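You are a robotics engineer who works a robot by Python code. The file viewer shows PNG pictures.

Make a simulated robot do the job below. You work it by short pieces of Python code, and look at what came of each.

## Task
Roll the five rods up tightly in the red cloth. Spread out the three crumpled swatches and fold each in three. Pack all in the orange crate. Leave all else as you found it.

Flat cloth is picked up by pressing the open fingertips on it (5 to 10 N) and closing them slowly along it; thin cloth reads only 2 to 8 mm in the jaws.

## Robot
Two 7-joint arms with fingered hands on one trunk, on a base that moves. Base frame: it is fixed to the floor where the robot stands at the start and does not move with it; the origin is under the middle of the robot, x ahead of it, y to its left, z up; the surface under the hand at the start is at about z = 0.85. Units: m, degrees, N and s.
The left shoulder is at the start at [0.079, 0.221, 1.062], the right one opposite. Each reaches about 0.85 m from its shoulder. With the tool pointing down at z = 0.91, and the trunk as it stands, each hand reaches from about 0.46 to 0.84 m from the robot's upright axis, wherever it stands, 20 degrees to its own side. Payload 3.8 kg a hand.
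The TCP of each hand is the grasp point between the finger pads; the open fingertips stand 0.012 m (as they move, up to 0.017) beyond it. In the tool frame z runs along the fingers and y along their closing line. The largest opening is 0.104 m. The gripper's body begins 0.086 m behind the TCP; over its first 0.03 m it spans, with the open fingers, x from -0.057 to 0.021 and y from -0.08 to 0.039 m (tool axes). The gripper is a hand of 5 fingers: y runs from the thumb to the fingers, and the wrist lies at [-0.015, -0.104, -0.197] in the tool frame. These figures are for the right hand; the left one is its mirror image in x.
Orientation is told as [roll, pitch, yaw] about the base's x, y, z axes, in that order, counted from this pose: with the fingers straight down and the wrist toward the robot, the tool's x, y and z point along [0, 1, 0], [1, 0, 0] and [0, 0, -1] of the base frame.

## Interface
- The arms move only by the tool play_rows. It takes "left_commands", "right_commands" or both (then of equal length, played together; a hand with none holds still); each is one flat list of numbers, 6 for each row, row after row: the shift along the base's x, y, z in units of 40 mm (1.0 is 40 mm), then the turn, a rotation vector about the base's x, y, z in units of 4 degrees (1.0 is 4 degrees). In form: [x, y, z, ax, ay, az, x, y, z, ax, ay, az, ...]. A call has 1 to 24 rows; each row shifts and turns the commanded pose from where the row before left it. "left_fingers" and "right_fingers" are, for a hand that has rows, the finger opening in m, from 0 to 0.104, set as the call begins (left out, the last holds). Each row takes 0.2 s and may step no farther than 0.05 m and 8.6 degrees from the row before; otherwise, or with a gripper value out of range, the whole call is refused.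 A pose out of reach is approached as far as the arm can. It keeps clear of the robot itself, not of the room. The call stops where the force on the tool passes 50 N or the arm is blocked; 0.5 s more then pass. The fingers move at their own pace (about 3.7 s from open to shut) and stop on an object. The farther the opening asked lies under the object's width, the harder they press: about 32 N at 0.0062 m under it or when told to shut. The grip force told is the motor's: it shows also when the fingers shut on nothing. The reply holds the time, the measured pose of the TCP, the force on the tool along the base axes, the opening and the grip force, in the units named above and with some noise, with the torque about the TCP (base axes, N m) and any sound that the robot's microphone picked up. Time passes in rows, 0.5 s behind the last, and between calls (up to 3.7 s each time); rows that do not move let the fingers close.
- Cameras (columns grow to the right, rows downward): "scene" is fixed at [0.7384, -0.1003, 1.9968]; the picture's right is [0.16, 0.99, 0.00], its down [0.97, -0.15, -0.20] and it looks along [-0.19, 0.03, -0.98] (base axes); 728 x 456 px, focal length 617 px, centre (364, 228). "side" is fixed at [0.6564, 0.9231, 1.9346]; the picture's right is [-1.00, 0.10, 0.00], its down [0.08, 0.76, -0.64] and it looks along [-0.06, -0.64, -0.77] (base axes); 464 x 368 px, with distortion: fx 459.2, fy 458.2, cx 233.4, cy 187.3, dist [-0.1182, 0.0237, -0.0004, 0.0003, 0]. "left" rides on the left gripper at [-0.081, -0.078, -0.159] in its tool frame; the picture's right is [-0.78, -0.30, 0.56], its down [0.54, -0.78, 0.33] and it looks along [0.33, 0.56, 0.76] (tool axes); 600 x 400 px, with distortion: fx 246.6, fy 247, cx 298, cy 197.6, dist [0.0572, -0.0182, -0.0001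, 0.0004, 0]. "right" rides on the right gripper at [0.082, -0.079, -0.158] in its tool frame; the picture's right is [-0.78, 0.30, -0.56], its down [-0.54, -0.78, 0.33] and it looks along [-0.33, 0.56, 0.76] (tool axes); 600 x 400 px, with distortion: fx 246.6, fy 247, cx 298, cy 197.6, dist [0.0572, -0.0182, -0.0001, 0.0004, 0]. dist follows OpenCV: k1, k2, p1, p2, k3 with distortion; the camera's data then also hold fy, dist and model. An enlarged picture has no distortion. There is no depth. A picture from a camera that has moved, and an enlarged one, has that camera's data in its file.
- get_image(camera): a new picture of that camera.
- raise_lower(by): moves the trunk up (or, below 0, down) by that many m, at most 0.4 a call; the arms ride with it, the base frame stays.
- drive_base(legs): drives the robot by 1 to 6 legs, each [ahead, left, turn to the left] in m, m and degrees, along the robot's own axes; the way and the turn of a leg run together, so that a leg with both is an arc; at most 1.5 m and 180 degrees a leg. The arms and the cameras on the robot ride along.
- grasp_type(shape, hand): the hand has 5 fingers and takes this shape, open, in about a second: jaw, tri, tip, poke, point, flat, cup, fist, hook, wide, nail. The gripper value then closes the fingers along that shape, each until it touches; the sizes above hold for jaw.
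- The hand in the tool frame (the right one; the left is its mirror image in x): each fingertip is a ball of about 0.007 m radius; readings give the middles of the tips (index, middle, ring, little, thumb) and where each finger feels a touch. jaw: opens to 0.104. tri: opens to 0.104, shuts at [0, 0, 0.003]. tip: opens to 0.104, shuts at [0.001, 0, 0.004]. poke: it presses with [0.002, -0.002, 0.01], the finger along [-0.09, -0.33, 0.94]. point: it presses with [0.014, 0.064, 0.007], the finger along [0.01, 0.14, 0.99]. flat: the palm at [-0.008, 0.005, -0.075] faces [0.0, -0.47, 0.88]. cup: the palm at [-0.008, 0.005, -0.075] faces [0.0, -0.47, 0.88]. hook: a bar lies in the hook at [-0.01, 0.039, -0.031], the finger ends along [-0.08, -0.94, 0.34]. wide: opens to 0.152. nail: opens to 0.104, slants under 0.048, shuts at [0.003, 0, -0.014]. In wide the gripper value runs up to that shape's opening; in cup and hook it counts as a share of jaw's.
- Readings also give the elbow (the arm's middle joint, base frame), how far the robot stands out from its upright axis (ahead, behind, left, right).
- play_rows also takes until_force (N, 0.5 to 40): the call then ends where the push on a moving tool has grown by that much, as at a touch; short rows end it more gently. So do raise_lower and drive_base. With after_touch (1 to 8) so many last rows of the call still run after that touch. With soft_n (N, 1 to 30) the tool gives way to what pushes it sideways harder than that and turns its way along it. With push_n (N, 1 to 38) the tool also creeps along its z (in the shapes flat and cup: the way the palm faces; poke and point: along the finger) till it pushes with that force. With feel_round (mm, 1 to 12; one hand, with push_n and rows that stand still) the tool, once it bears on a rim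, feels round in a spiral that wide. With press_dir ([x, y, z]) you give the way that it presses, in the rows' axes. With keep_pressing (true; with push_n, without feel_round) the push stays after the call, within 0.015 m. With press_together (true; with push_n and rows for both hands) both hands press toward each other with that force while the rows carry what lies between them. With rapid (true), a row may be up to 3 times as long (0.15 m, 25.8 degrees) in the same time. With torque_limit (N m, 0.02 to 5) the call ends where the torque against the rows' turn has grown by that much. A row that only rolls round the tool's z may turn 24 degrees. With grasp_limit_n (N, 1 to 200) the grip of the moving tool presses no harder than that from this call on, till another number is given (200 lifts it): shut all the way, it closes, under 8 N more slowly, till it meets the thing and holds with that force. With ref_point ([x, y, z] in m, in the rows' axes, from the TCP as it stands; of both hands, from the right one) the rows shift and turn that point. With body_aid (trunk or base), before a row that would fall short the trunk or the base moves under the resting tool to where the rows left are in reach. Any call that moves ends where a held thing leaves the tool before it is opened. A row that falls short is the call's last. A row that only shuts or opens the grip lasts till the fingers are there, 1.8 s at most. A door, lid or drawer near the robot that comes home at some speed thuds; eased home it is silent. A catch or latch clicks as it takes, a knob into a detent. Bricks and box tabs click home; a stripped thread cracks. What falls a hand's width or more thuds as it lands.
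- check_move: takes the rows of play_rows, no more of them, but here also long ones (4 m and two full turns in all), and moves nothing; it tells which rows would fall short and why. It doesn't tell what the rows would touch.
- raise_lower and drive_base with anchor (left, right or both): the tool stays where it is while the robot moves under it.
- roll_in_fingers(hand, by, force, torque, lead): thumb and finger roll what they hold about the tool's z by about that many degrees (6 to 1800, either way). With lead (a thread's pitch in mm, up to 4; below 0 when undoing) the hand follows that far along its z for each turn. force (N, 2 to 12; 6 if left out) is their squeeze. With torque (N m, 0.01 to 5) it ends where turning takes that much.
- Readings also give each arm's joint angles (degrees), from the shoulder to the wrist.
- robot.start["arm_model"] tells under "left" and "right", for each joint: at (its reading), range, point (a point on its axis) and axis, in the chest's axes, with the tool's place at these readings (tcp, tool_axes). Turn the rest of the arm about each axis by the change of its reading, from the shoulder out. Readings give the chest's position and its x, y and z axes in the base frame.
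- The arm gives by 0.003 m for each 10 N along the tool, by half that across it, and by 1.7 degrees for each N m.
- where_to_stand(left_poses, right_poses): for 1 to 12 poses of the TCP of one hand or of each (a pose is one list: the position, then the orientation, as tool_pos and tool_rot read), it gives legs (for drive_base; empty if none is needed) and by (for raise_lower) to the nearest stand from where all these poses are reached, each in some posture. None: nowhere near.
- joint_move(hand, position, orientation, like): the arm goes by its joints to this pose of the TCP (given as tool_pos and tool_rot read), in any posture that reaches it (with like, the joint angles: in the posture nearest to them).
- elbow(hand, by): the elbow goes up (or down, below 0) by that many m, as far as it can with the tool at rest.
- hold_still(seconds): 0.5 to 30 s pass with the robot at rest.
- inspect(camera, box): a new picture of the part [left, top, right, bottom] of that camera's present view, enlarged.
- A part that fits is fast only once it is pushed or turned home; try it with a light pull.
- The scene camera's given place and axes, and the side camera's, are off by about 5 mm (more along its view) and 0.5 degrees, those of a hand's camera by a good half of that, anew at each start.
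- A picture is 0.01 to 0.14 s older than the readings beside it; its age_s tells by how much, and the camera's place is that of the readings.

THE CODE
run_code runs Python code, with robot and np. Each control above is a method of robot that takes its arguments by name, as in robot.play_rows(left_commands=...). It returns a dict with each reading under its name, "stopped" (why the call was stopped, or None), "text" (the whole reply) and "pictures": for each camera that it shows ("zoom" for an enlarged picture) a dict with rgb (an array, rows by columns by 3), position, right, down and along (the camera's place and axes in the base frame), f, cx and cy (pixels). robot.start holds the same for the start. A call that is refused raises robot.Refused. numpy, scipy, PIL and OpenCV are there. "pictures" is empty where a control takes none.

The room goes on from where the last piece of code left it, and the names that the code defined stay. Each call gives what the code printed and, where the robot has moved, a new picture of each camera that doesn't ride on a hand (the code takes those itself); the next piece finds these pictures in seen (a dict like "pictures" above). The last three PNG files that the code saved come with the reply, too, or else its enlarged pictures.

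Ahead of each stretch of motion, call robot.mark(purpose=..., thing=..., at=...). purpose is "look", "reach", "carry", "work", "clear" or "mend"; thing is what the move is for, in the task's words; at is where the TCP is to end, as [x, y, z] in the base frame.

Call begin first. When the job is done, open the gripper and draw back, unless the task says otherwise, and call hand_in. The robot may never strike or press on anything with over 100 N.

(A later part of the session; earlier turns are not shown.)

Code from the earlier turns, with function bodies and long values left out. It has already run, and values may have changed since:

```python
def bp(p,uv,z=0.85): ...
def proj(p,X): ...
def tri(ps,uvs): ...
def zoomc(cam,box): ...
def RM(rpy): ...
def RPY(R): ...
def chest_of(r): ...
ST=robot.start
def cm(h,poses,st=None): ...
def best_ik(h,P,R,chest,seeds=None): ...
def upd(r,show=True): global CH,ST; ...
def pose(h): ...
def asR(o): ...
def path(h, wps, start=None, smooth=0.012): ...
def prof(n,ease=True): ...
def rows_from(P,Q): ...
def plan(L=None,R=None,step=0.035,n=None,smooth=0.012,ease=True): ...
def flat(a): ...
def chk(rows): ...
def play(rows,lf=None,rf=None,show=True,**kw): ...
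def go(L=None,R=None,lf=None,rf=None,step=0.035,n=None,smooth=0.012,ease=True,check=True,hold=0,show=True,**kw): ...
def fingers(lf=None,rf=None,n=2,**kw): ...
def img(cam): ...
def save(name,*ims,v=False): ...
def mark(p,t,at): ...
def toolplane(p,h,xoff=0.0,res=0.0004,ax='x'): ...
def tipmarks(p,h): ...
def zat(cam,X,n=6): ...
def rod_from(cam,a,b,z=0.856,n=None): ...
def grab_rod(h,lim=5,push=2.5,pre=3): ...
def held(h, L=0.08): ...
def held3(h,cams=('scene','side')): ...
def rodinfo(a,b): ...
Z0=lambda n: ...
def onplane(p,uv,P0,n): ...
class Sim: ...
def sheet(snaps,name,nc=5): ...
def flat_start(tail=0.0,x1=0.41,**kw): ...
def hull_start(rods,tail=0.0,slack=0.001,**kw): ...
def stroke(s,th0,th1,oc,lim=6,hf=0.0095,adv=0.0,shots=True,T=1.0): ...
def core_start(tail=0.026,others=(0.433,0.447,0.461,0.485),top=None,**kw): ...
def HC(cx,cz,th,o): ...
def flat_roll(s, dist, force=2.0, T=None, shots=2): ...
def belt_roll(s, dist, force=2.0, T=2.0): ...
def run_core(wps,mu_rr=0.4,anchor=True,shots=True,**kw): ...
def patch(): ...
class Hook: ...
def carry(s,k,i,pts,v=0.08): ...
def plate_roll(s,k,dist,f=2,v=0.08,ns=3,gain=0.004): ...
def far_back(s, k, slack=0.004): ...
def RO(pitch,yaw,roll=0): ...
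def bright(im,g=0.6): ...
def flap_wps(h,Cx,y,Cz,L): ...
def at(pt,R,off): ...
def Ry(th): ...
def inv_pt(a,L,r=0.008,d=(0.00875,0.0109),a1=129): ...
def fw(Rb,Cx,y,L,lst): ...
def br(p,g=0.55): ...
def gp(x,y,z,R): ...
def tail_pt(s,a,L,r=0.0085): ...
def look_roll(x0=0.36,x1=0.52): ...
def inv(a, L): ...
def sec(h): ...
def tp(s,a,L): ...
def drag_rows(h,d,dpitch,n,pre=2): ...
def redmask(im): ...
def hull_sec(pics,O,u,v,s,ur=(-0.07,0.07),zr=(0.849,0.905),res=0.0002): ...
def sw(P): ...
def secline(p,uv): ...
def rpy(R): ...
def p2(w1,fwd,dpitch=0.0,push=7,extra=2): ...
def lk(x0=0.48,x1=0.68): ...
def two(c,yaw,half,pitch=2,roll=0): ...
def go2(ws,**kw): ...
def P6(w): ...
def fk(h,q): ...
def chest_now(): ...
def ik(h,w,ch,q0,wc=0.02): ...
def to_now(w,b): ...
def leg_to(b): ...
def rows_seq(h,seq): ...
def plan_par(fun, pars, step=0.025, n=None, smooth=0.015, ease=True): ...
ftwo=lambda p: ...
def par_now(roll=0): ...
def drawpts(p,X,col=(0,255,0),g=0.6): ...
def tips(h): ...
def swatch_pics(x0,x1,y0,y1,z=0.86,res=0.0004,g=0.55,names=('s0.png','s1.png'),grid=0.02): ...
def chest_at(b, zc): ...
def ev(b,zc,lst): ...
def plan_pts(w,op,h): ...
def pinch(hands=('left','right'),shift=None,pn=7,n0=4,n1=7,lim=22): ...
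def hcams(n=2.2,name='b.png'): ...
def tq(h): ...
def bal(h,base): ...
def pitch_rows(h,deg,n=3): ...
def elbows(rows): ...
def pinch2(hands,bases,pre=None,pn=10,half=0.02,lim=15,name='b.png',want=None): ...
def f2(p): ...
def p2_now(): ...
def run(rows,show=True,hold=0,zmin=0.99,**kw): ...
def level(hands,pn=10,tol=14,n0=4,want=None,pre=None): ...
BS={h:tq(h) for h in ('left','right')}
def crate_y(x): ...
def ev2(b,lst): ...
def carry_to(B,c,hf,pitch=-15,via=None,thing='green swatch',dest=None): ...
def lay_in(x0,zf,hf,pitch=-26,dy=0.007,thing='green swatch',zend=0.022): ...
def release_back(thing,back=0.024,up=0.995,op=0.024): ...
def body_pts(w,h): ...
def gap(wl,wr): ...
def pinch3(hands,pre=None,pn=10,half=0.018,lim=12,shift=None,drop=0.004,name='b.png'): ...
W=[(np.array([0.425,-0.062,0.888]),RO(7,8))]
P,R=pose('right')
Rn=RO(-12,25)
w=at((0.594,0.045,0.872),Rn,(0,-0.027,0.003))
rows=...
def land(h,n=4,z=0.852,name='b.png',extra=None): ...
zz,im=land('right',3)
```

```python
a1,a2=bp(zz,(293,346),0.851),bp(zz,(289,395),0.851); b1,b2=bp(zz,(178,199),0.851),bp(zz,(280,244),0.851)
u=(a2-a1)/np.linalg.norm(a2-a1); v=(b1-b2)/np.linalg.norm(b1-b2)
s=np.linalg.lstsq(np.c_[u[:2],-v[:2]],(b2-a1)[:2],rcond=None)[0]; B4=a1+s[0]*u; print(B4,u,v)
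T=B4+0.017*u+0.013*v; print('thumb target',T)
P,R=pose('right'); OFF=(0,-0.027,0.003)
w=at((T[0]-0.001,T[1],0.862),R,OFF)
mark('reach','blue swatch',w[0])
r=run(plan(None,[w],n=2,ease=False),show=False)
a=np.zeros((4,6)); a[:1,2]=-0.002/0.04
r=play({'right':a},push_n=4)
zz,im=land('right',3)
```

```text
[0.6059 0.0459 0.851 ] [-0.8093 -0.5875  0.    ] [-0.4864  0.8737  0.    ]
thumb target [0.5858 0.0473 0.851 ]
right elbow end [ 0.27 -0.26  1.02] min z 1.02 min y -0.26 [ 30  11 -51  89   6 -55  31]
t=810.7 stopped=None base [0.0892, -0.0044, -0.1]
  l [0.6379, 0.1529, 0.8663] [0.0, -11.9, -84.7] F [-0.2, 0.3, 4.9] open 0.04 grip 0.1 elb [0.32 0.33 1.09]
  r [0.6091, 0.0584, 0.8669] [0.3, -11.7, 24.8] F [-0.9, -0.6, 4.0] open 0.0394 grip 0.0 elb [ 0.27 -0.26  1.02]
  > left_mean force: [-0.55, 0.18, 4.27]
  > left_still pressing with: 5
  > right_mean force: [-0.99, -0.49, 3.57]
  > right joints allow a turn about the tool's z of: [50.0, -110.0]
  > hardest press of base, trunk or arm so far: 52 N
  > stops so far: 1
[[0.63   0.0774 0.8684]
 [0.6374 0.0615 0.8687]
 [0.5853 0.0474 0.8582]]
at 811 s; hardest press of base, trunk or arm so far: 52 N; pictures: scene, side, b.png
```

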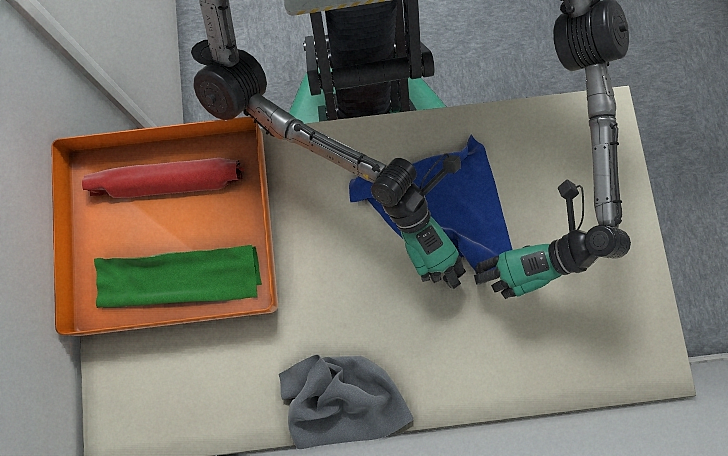

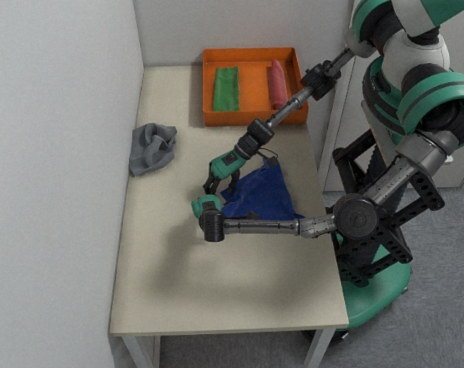

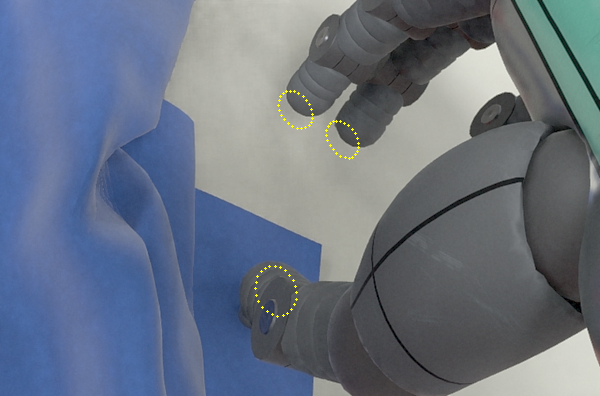

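```python
def thumb_path(h,T1,yaw1,pitch1,n,off=(0,-0.027,0.003),via=None):
    P,R=pose(h); T0=P+R@np.array(off); y0=rpy(R)[2]; p0=rpy(R)[1]; seq=[]
    for s in prof(n,True)[-n:]:
        T=T0+(np.r_[T1[:2],T0[2]]-T0)*s
        if via is not None: T=T+np.r_[via,0]*4*s*(1-s)
        seq.append(at(T,RO(p0+(pitch1-p0)*s,y0+(yaw1-y0)*s),off))
    return {h:rows_seq(h,seq)}
rows=thumb_path('right',(0.651,-0.070),86,-10,14)
mark('work','blue swatch',[0.653,-0.045,0.866])
r=run(rows,push_n=4,keep_pressing=True)
hcams(2.0)
swatch_pics(0.32,0.74,-0.18,0.28,z=0.853,res=0.0005)
```

```text
right elbow end [ 0.34 -0.27  1.09] min z 1.03 min y -0.31 [ 52  14 -43  48  85 -69 -77]
t=814.0 stopped=None base [0.0892, -0.0044, -0.1]
  l [0.638, 0.153, 0.8667] [0.1, -11.9, -84.8] F [0.9, 0.0, 5.8] open 0.0391 grip 0.1 elb [0.32 0.33 1.09]
  r [0.6533, -0.0424, 0.8652] [-0.4, -10.3, 86.1] F [-0.2, 1.4, 6.5] open 0.0389 grip 0.0 elb [ 0.35 -0.28  1.1 ]
  > left_still pressing with: 5
  > right_still pressing with: 4
  > right joints allow a turn about the tool's z of: [180.0, -10.0]
  > hardest press of base, trunk or arm so far: 52 N
  > stops so far: 1
at 814 s; hardest press of base, trunk or arm so far: 52 N; pictures: scene, side, b.png, s0.png, s1.png
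```

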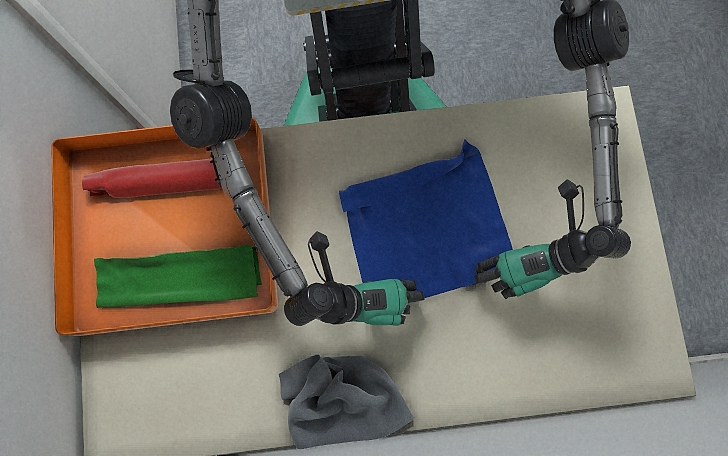

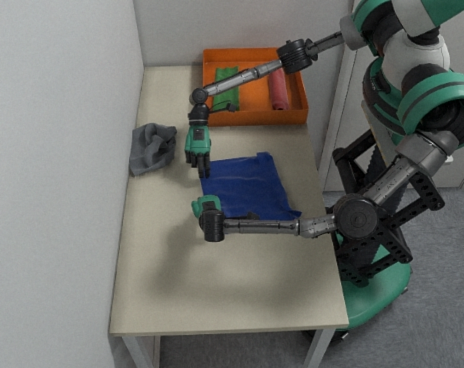

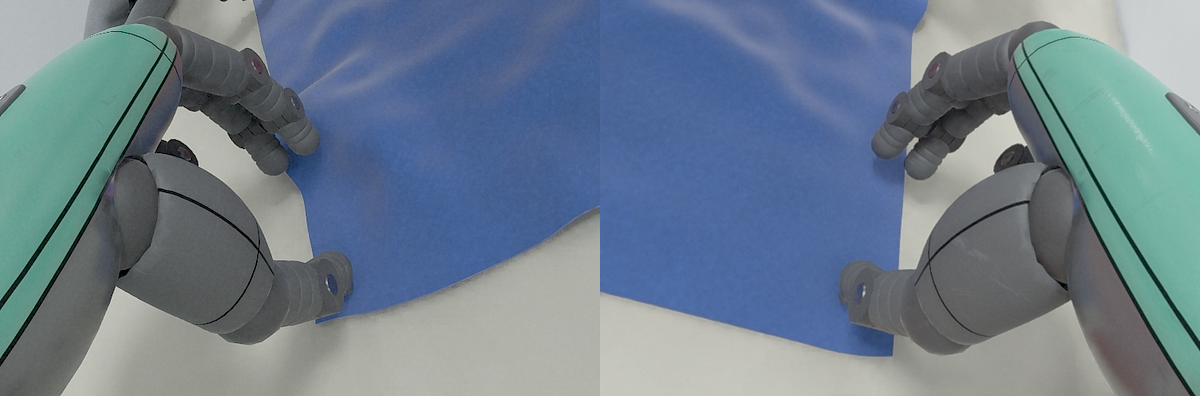

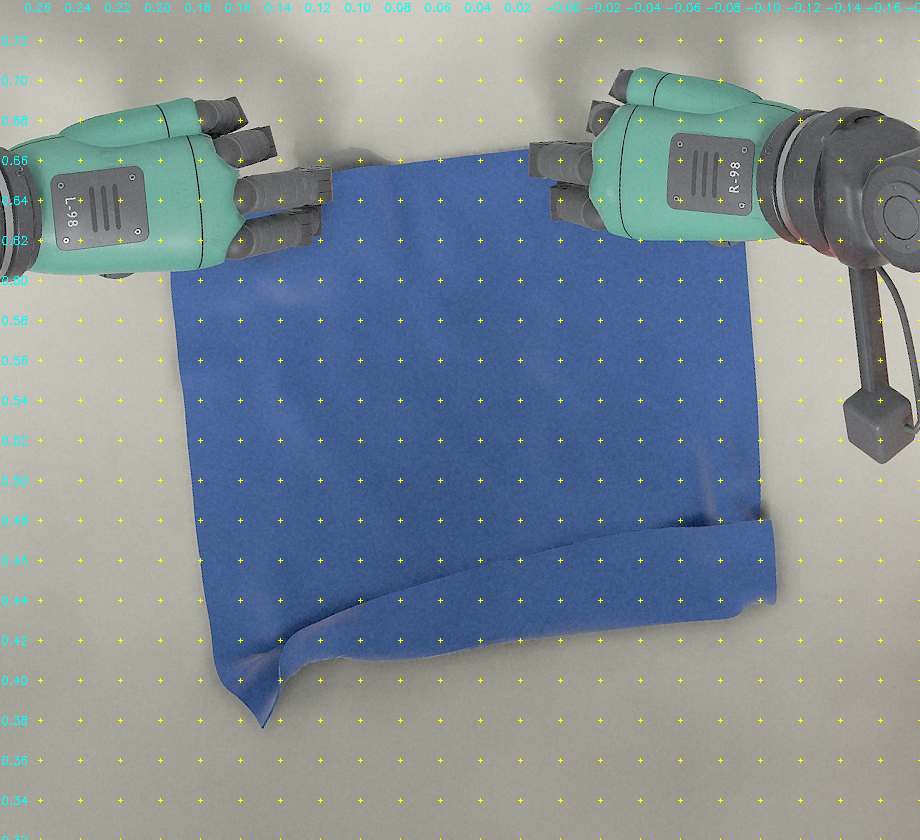

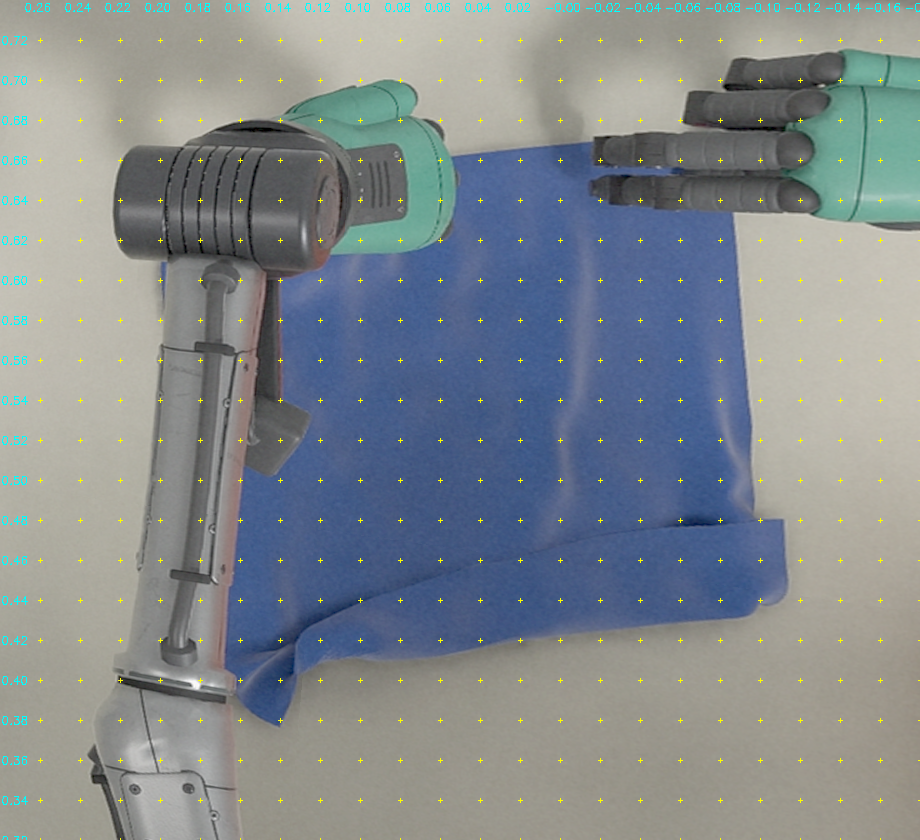

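```python
TL=pose('left')[0]+pose('left')[1]@np.array(OFF); TR=pose('right')[0]+pose('right')[1]@np.array(OFF)
rows={**thumb_path('left',TL,-91,-2.5,5),**thumb_path('right',TR+[0,-0.002,0],93,-2.5,5)}
print(chk(rows))
mark('reach','blue swatch',TR+[0,0.027,0.002])
r=run(rows,hold=3,push_n=4,keep_pressing=True)
for h in ('left','right'):
    P,R=pose(h); T,F=tq(h); rr=R@np.array([0,-0.027,0.010])
    BS[h]=(T-np.cross(rr,F),np.zeros(3)); print(h,T,F,BS[h][0]); print({k:v for k,v in ST.items() if k.startswith(h) and 'touch' in k})
_,i1=land('left',3,name=None); _,i2=land('right',3,name=None); save('b.png',i1,i2)
```

```text
every row is in reach
left elbow end [0.33 0.32 1.1 ] min z 1.10 min y 0.32 [ 51  25 -43  53  85 -79 -83]
right elbow end [ 0.36 -0.26  1.12] min z 1.12 min y -0.26 [ 59  11 -55  41  89 -71 -80]
t=815.7 stopped=None base [0.0892, -0.0044, -0.1]
  l [0.6347, 0.1525, 0.8622] [-0.1, -2.6, -91.1] F [0.0, 0.5, 2.0] open 0.0402 grip 0.0 elb [0.33 0.32 1.1 ]
  r [0.6505, -0.0459, 0.8608] [0.4, -2.3, 93.1] F [0.1, -0.7, 5.1] open 0.0409 grip 0.0 elb [ 0.37 -0.26  1.12]
  > left_mean force: [-0.17, 0.2, 2.14]
  > left_still pressing with: 4
  > right_mean force: [0.1, -0.23, 2.68]
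  > right_still pressing with: 4
  > left joints allow a turn about the tool's z of: [20.0, -210.0]
  > right joints allow a turn about the tool's z of: [180.0, -10.0]
  > hardest press of base, trunk or arm so far: 52 N
  > stops so far: 1
left [0.01 0.02 0.01] [-0.17  0.2   2.14] [-0.049   0.0191  0.0054]
{}
right [-0.2  -0.01  0.  ] [ 0.1  -0.23  2.68] [-0.1263 -0.0052 -0.0023]
{}
[[0.626  0.1257 0.8588]
 [0.6425 0.125  0.8592]
 [0.6358 0.1809 0.8582]]
[[ 0.6405 -0.0196  0.8579]
 [ 0.6581 -0.0185  0.8581]
 [ 0.6512 -0.0746  0.8567]]
at 816 s; hardest press of base, trunk or arm so far: 52 N; pictures: scene, side, b.png
```

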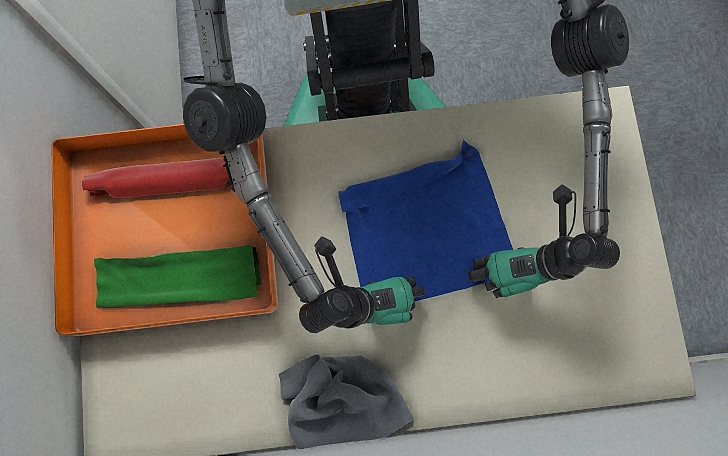

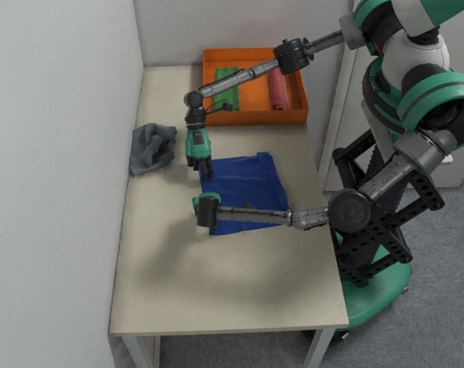

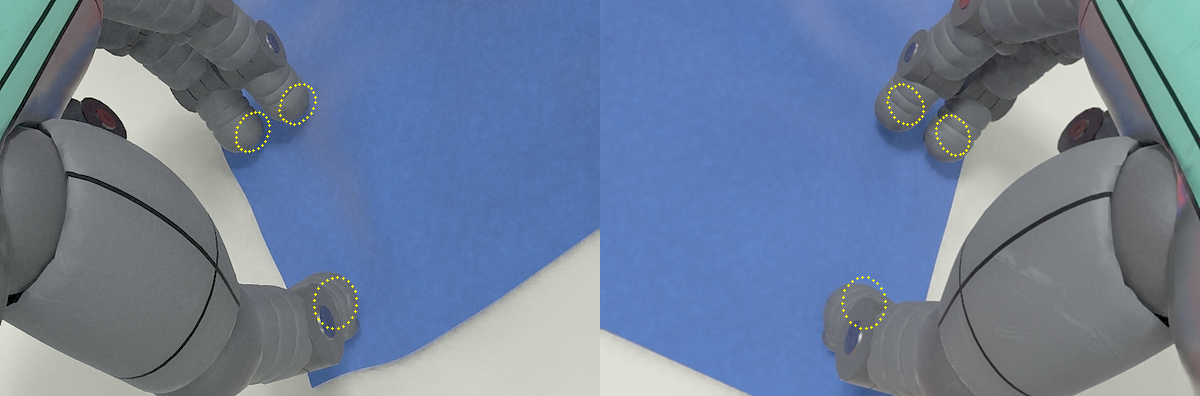

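```python
mark('work','blue swatch',pose('right')[0]+[0,0.016,0])
r=play({h:pitch_rows(h,2.3,3) for h in ('left','right')},push_n=8,show=False)
r=pinch3(['left','right'],shift={'left':0.015,'right':0.015},drop=0.0)
```

```text
left tool dF [-0.6 -1.3 -9.5] dT [0.16  0.066 0.006] load centre y -15.3 x 7.7 mm
right tool dF [-0.5 -1.6 -8.2] dT [-0.028  0.034 -0.032] load centre y 5.6 x 4.8 mm
  rot [[0.0, -0.3, -91.1], [0.2, 0.0, 93.2]] [0.8607, 0.8593]
left open 0.0076 grip 11.7 [0.6344, 0.1362, 0.8593]
right open 0.0043 grip 11.9 [0.6496, -0.0283, 0.8581]
at 822 s; hardest press of base, trunk or arm so far: 52 N; pictures: scene, side, a.png, b.png
```

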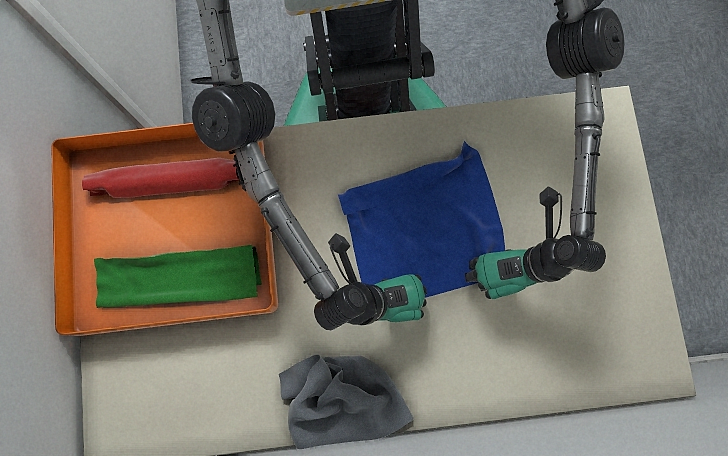

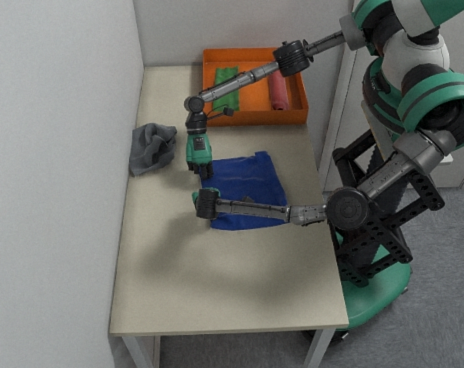

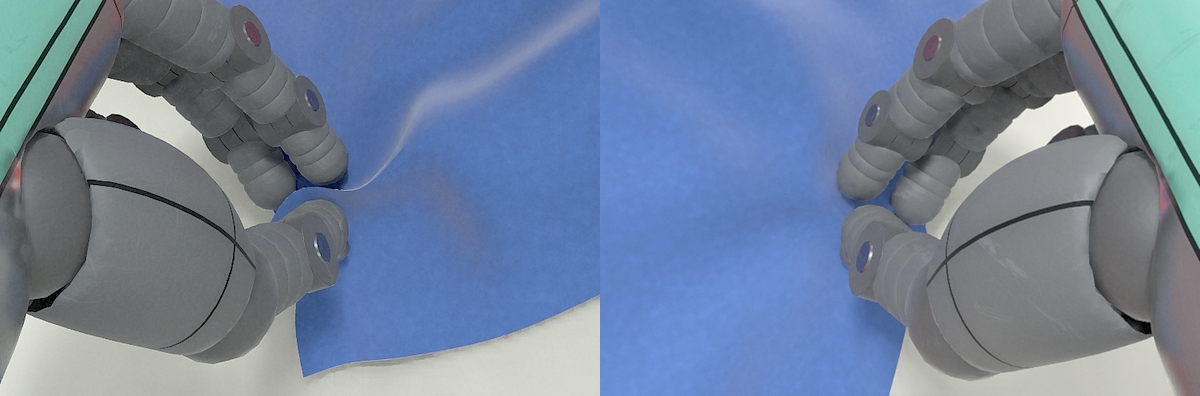

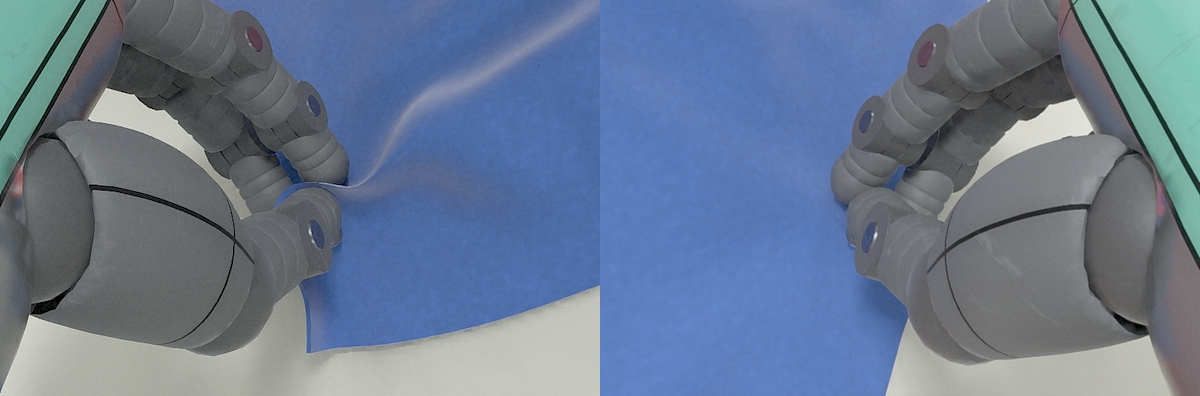

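```python
PL,RL=pose('left'); PR,RR=pose('right')
tgt=np.array([0.648,-0.046,0.867])
mark('mend','blue swatch',tgt)
rows=plan([(PL+[0,0,0.006],RL)],[(PR+[0,0,0.008],RR)],n=2,ease=False); run(rows,show=False)
PL,RL=pose('left')
rows=plan([(PL+[0.002,-0.022,0.004],RL)],[(tgt,RO(-0.3,92))],n=5)
r=run(rows,rf=0.04,hold=3)
BS['right']=tq('right')
_,i2=land('right',2.5,name=None); save('b.png',br(zat('left',pose('left')[0],2.5)['rgb']),i2)
```

```text
left elbow end [0.33 0.32 1.1 ] min z 1.10 min y 0.32 [ 51  23 -44  55  82 -78 -79]
right elbow end [ 0.37 -0.25  1.13] min z 1.13 min y -0.25 [ 61   9 -56  40  86 -71 -78]
t=822.5 stopped=stopped in row 2 (right hand): the held thing left the tool; the commanded pose is now the measured one base [0.0892, -0.0044, -0.1]
  l [0.6349, 0.138, 0.8624] [-0.2, -0.3, -91.1] F [0.1, -0.2, -0.1] open 0.0075 grip 12.0 elb [0.33 0.32 1.1 ]
  r [0.6491, -0.0305, 0.8632] [0.4, -0.2, 93.2] F [0.0, -0.1, -0.1] open 0.0008 grip 0.3 elb [ 0.37 -0.25  1.12]
  > left joints allow a turn about the tool's z of: [30.0, -210.0]
  > right joints allow a turn about the tool's z of: [170.0, -10.0]
  > hardest press of base, trunk or arm so far: 52 N
  > stops so far: 1
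  > stopped in row 2 (right hand): the held thing left the tool; the commanded pose is now the measured one
Traceback (most recent call last):
  File "code262", line 4, in <module>
    rows=plan([(PL+[0,0,0.006],RL)],[(PR+[0,0,0.008],RR)],n=2,ease=False); run(rows,show=False)
                                                                           ~~~^^^^^^^^^^^^^^^^^
  File "code204", line 16, in run
    if r['stopped']: raise RuntimeError('stopped')
                     ^^^^^^^^^^^^^^^^^^^^^^^^^^^^^
RuntimeError: stopped
at 822 s; hardest press of base, trunk or arm so far: 52 N; pictures: scene, side
```

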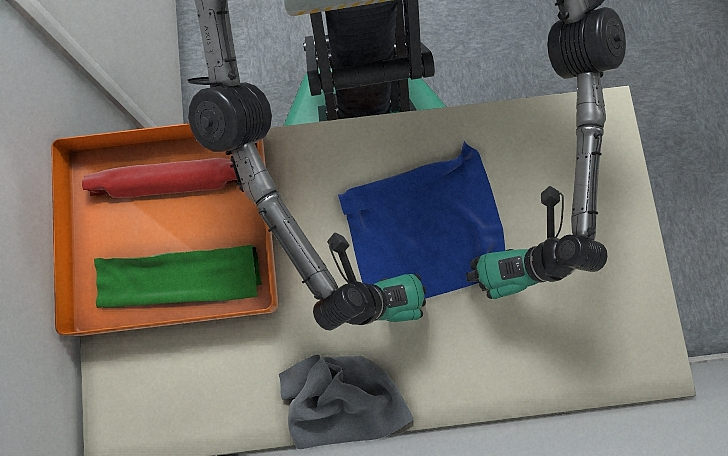

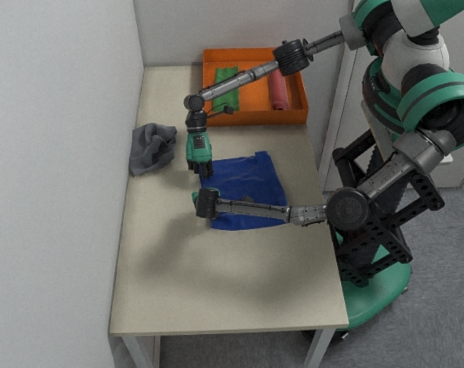

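```python
PL,RL=pose('left'); PR,RR=pose('right')
mark('mend','blue swatch',tgt)
rows=plan([(PL+[0.002,-0.022,0.006],RL)],[(tgt,RO(-0.3,92))],n=5)
r=run(rows,rf=0.04,hold=3)
BS['right']=tq('right')
_,i2=land('right',2.5,name=None); save('b.png',br(zat('left',pose('left')[0],2.5)['rgb']),i2)
```

```text
left elbow end [0.34 0.31 1.1 ] min z 1.10 min y 0.31 [ 52  21 -45  55  81 -78 -77]
right elbow end [ 0.36 -0.27  1.12] min z 1.12 min y -0.27 [ 59  13 -56  45  86 -71 -76]
t=824.2 stopped=None base [0.0892, -0.0043, -0.1]
  l [0.6369, 0.1162, 0.868] [-0.2, -0.3, -91.1] F [-0.2, 0.3, 0.1] open 0.0075 grip 12.6 elb [0.34 0.31 1.1 ]
  r [0.6484, -0.0454, 0.867] [-0.1, -0.1, 92.0] F [0.2, -0.2, 0.0] open 0.0382 grip 0.0 elb [ 0.36 -0.27  1.12]
  > left_mean force: [-0.08, 0.47, 0.05]
  > right_mean force: [0.08, -0.14, 0.1]
  > left joints allow a turn about the tool's z of: [20.0, -200.0]
  > right joints allow a turn about the tool's z of: [180.0, -10.0]
  > hardest press of base, trunk or arm so far: 52 N
  > stops so far: 1
[[ 0.639  -0.0184  0.8636]
 [ 0.6569 -0.0182  0.8633]
 [ 0.6496 -0.073   0.8643]]
at 824 s; hardest press of base, trunk or arm so far: 52 N; pictures: scene, side, b.png
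```

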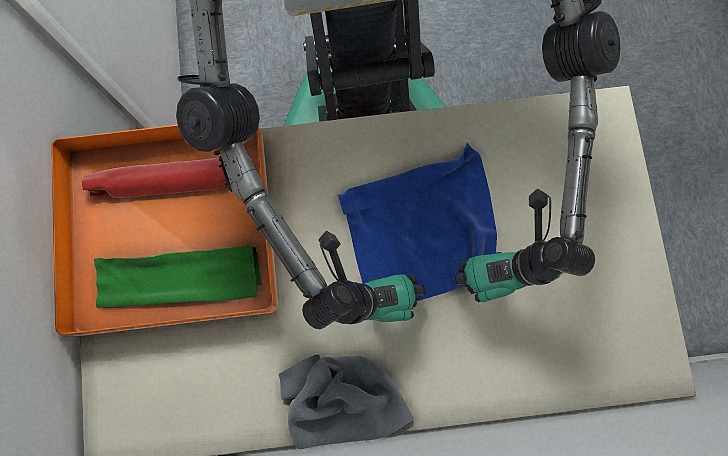

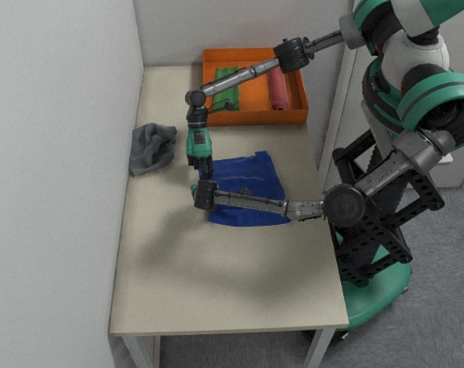

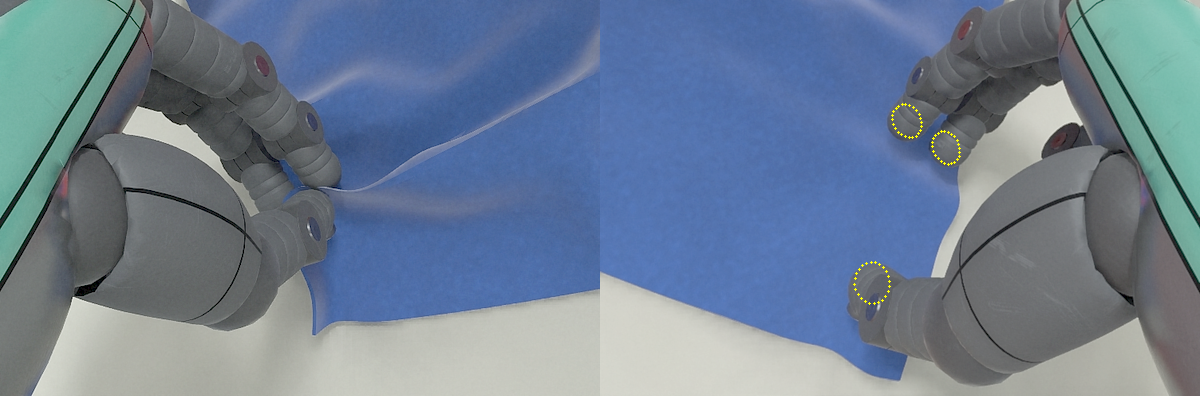

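```python
mark('mend','blue swatch',pose('right')[0]+[-0.004,-0.008,-0.008])
r=pinch3(['right'],pre={'right':[-0.004,-0.002,0]},shift={'right':-0.008})
```

```text
right tool dF [ -1.1  -0.4 -10.3] dT [ 0.212 -0.052 -0.051] load centre y -20.1 x -3.9 mm
  rot [[-0.4, 0.0, 92.1]] [0.8592]
right tool dF [ 0.9  1.3 -8.9] dT [-0.06   0.008  0.01 ] load centre y 5.1 x -0.2 mm
  rot [[-0.3, -0.3, 92.1]] [0.8581]
right open 0.0067 grip 12.3 [0.6451, -0.0546, 0.8585]
at 830 s; hardest press of base, trunk or arm so far: 52 N; pictures: scene, side, b.png
```

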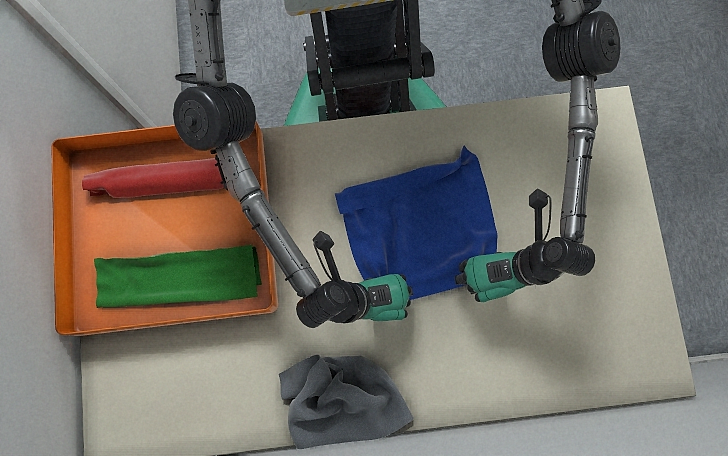

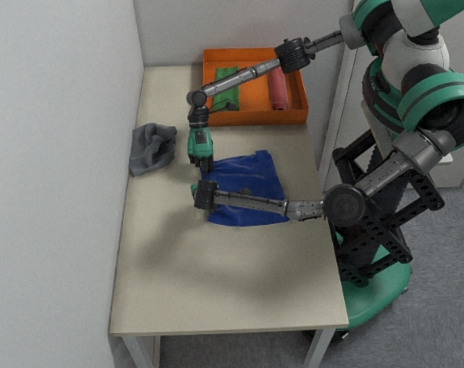

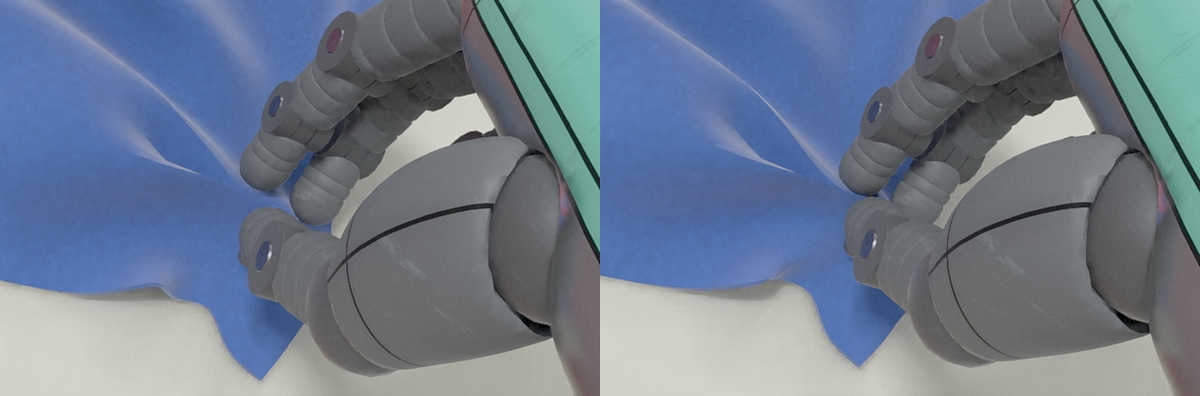

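```python
p=p2_now(); print(np.round(p,3))
hf=0.082
def P2(x,z,dy=80,pit=0,cy=0.02,yaw=0): return [x,cy,z,yaw,hf,pit,-dy,dy,0]
up=[p,[0.638,0.03,0.895,2,hf,0,-91,89,0],P2(0.54,1.05,80),P2(0.43,1.135,75)]
dn=[P2(0.42,1.12,75),P2(0.68,0.875,80),P2(0.685,0.865,80)]
rows=plan_par(f2,up+dn,step=0.03,smooth=0.002)
n=len(rows['left']); print(n)
for k in range(0,1):
    print(chk(rows)); elbows(rows)
```

```text
[  0.641   0.031   0.863   2.784   0.085  -0.35  -93.884  89.216   0.01 ]
27
every row is in reach
left elbow end [0.36 0.27 1.11] min z 1.10 min y 0.27 [ 57  15 -44  43  77 -70 -72]
right elbow end [ 0.37 -0.26  1.12] min z 1.11 min y -0.43 [ 60  12 -53  41  82 -65 -68]
at 830 s; hardest press of base, trunk or arm so far: 52 N; pictures: scene, side
```

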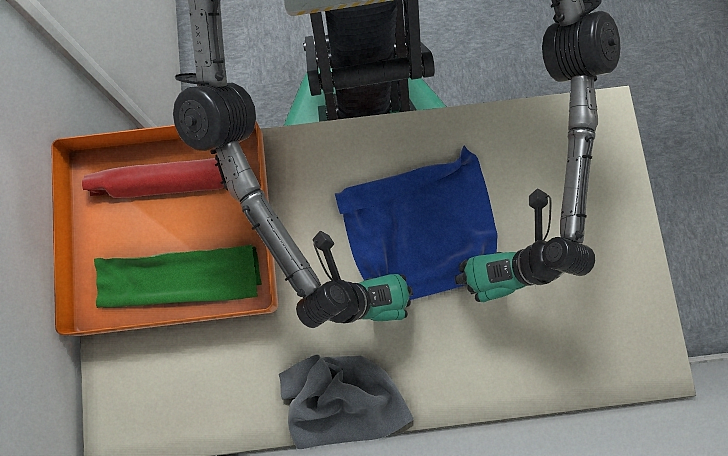

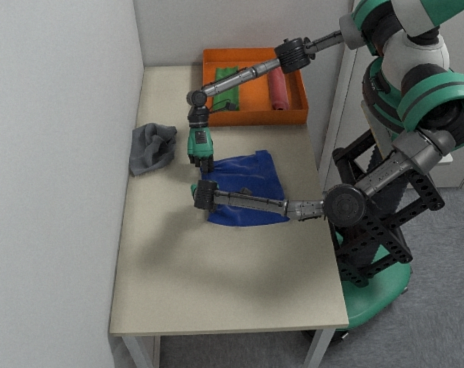

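```python
rows=plan_par(f2,up,step=0.022,smooth=0.015)
mark('work','blue swatch',f2(up[-1])[1][0])
r=run(rows,hold=1)
c=p2_now()[:3]
save('a.png',br(zat('side',c-[0,0,0.13],2.5)['rgb']),br(zat('scene',c-[0,0,0.13],2.5)['rgb']))
save('b.png',br(img('left')['rgb']),br(img('right')['rgb']))
```

```text
left elbow end [0.27 0.43 1.14] min z 1.10 min y 0.32 [ 47  50 -27 131  90 -90 -10]
right elbow end [ 0.3  -0.43  1.17] min z 1.12 min y -0.43 [ 59  47 -41 130  88 -84  -3]
t=834.5 stopped=None base [0.0892, -0.0044, -0.1]
  l [0.4292, 0.1022, 1.1348] [-0.1, -0.2, -75.2] F [0.3, -0.5, 0.0] open 0.0075 grip 11.7 elb [0.27 0.43 1.14]
  r [0.4291, -0.0625, 1.1322] [0.3, 0.4, 75.0] F [0.3, 0.2, -0.3] open 0.0043 grip 12.1 elb [ 0.3  -0.43  1.16]
  > left joints allow a turn about the tool's z of: [170.0, -40.0]
  > right joints allow a turn about the tool's z of: [200.0, -180.0]
  > hardest press of base, trunk or arm so far: 52 N
  > stops so far: 1
at 837 s; hardest press of base, trunk or arm so far: 52 N; pictures: scene, side, a.png, b.png
```

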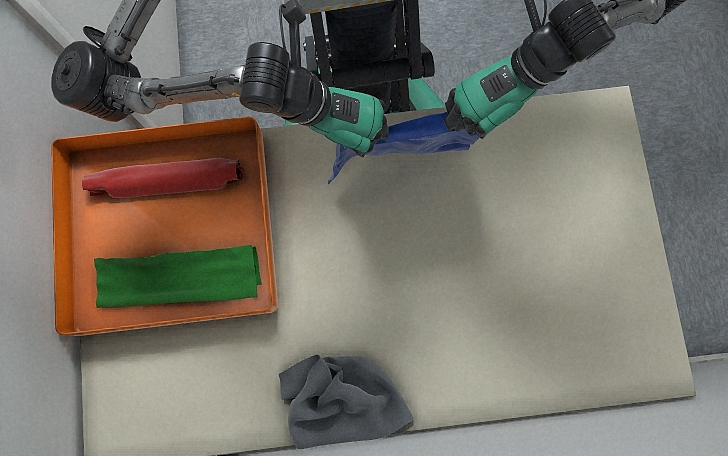

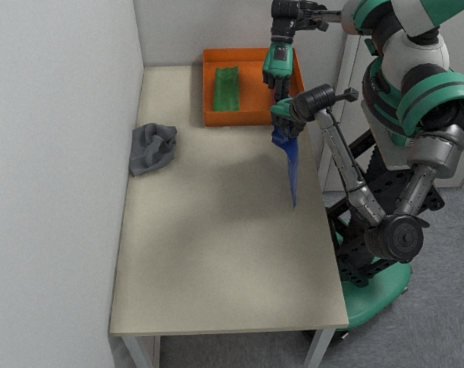

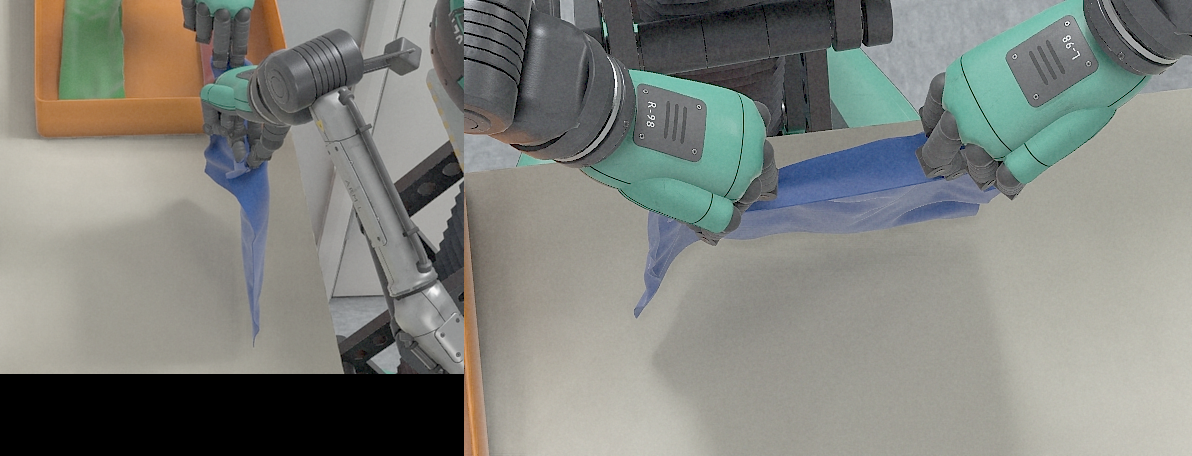

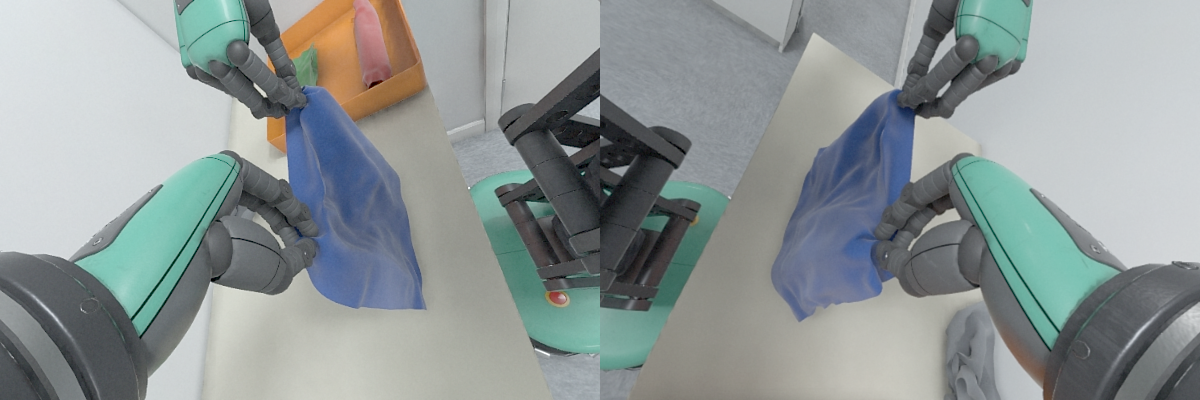

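```python
zs=zat('scene',np.array([0.45,-0.10,0.87]),6); zr=zat('right',np.array([0.45,-0.10,0.87]),3); zl=zat('left',np.array([0.43,0.05,0.87]),2); zd=zat('side',np.array([0.43,0.15,0.88]),5)
save('a.png',br(zs['rgb']),br(zr['rgb'])); save('b.png',br(zl['rgb']),br(zd['rgb']))
```

```text
at 837 s; hardest press of base, trunk or arm so far: 52 N; pictures: a.png, b.png
```

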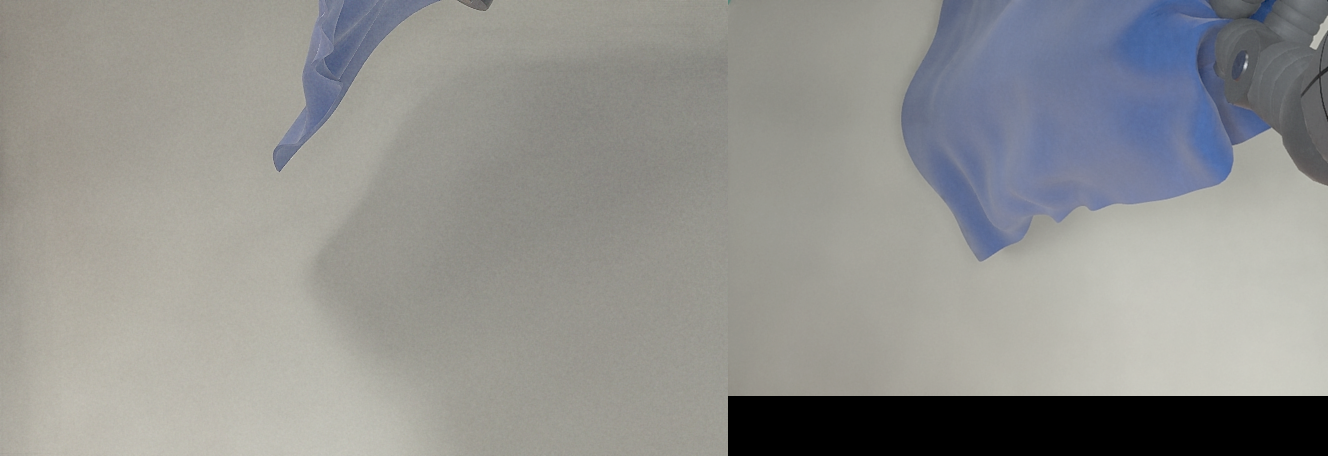

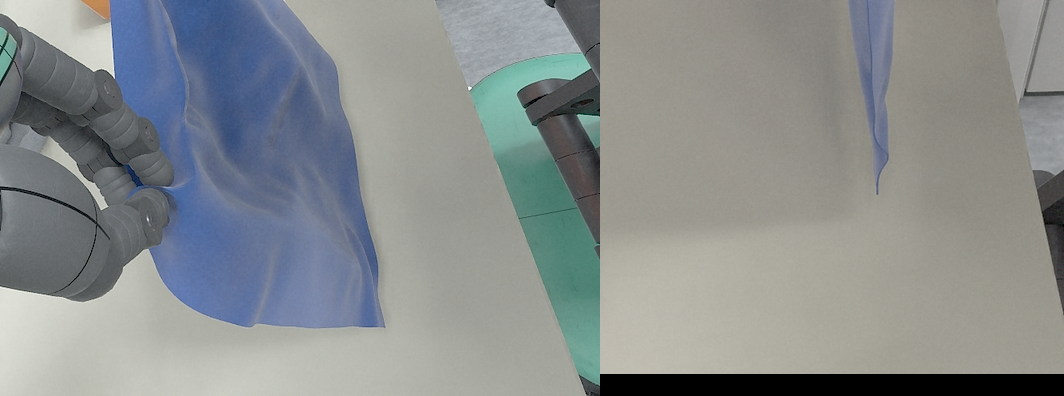

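```python
print('D',tri([zs,zr],[(279,171),(980-728,261)]))
print('B1',tri([zl,zd],[(384,327),(877-600,195)]))
for uv in [(902-728,125),(930-728,40),(925-728,185)]:
    print(uv,bp(zr,uv,0.865),bp(zr,uv,0.88))
```

```text
D (array([ 0.4311, -0.1261,  0.885 ]), [np.float64(0.0021184229266274354), np.float64(0.0021184229266274467)])
B1 (array([0.4016, 0.1495, 0.8669]), [np.float64(0.0021545076926686177), np.float64(0.002154507692668592)])
(174, 125) [ 0.3829 -0.0721  0.865 ] [ 0.3811 -0.0737  0.88  ]
(202, 40) [ 0.3838 -0.0289  0.865 ] [ 0.382 -0.032  0.88 ]
(197, 185) [ 0.4012 -0.0978  0.865 ] [ 0.3987 -0.0985  0.88  ]
at 837 s; hardest press of base, trunk or arm so far: 52 N; pictures: none, as the robot has not moved
```

```python
p=p2_now()
dn=[p,P2(0.447,1.106,75),P2(0.508,1.083,75),P2(0.56,1.028,76)]
end=[P2(0.703,0.878,78),P2(0.706,0.866,78)]
print(chk(plan_par(f2,dn+end,step=0.025,smooth=0.006)))
rows=plan_par(f2,dn,step=0.022,smooth=0.008)
mark('work','blue swatch',f2(end[-1])[1][0])
r=run(rows)
save('b.png',br(img('left')['rgb']),br(img('right')['rgb']))
swatch_pics(0.32,0.74,-0.20,0.26,z=0.853,res=0.0006,names=('s0.png',None))
```

```text
every row is in reach
left elbow end [0.3  0.39 1.11] min z 1.11 min y 0.39 [ 47  39 -38 101  79 -82 -33]
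right elbow end [ 0.32 -0.38  1.13] min z 1.13 min y -0.42 [ 55  38 -50 101  80 -76 -27]
t=839.2 stopped=None base [0.0892, -0.0044, -0.1]
  l [0.5612, 0.1017, 1.0282] [0.2, 0.0, -75.9] F [0.1, -0.3, 0.1] open 0.0075 grip 11.8 elb [0.3  0.39 1.11]
  r [0.5601, -0.0622, 1.0278] [0.2, 0.1, 76.2] F [-0.4, -0.2, 0.1] open 0.0043 grip 11.9 elb [ 0.32 -0.38  1.13]
  > left joints allow a turn about the tool's z of: [150.0, -190.0]
  > right joints allow a turn about the tool's z of: [200.0, -150.0]
  > hardest press of base, trunk or arm so far: 52 N
  > stops so far: 1
at 840 s; hardest press of base, trunk or arm so far: 52 N; pictures: scene, side, b.png, s0.png
```

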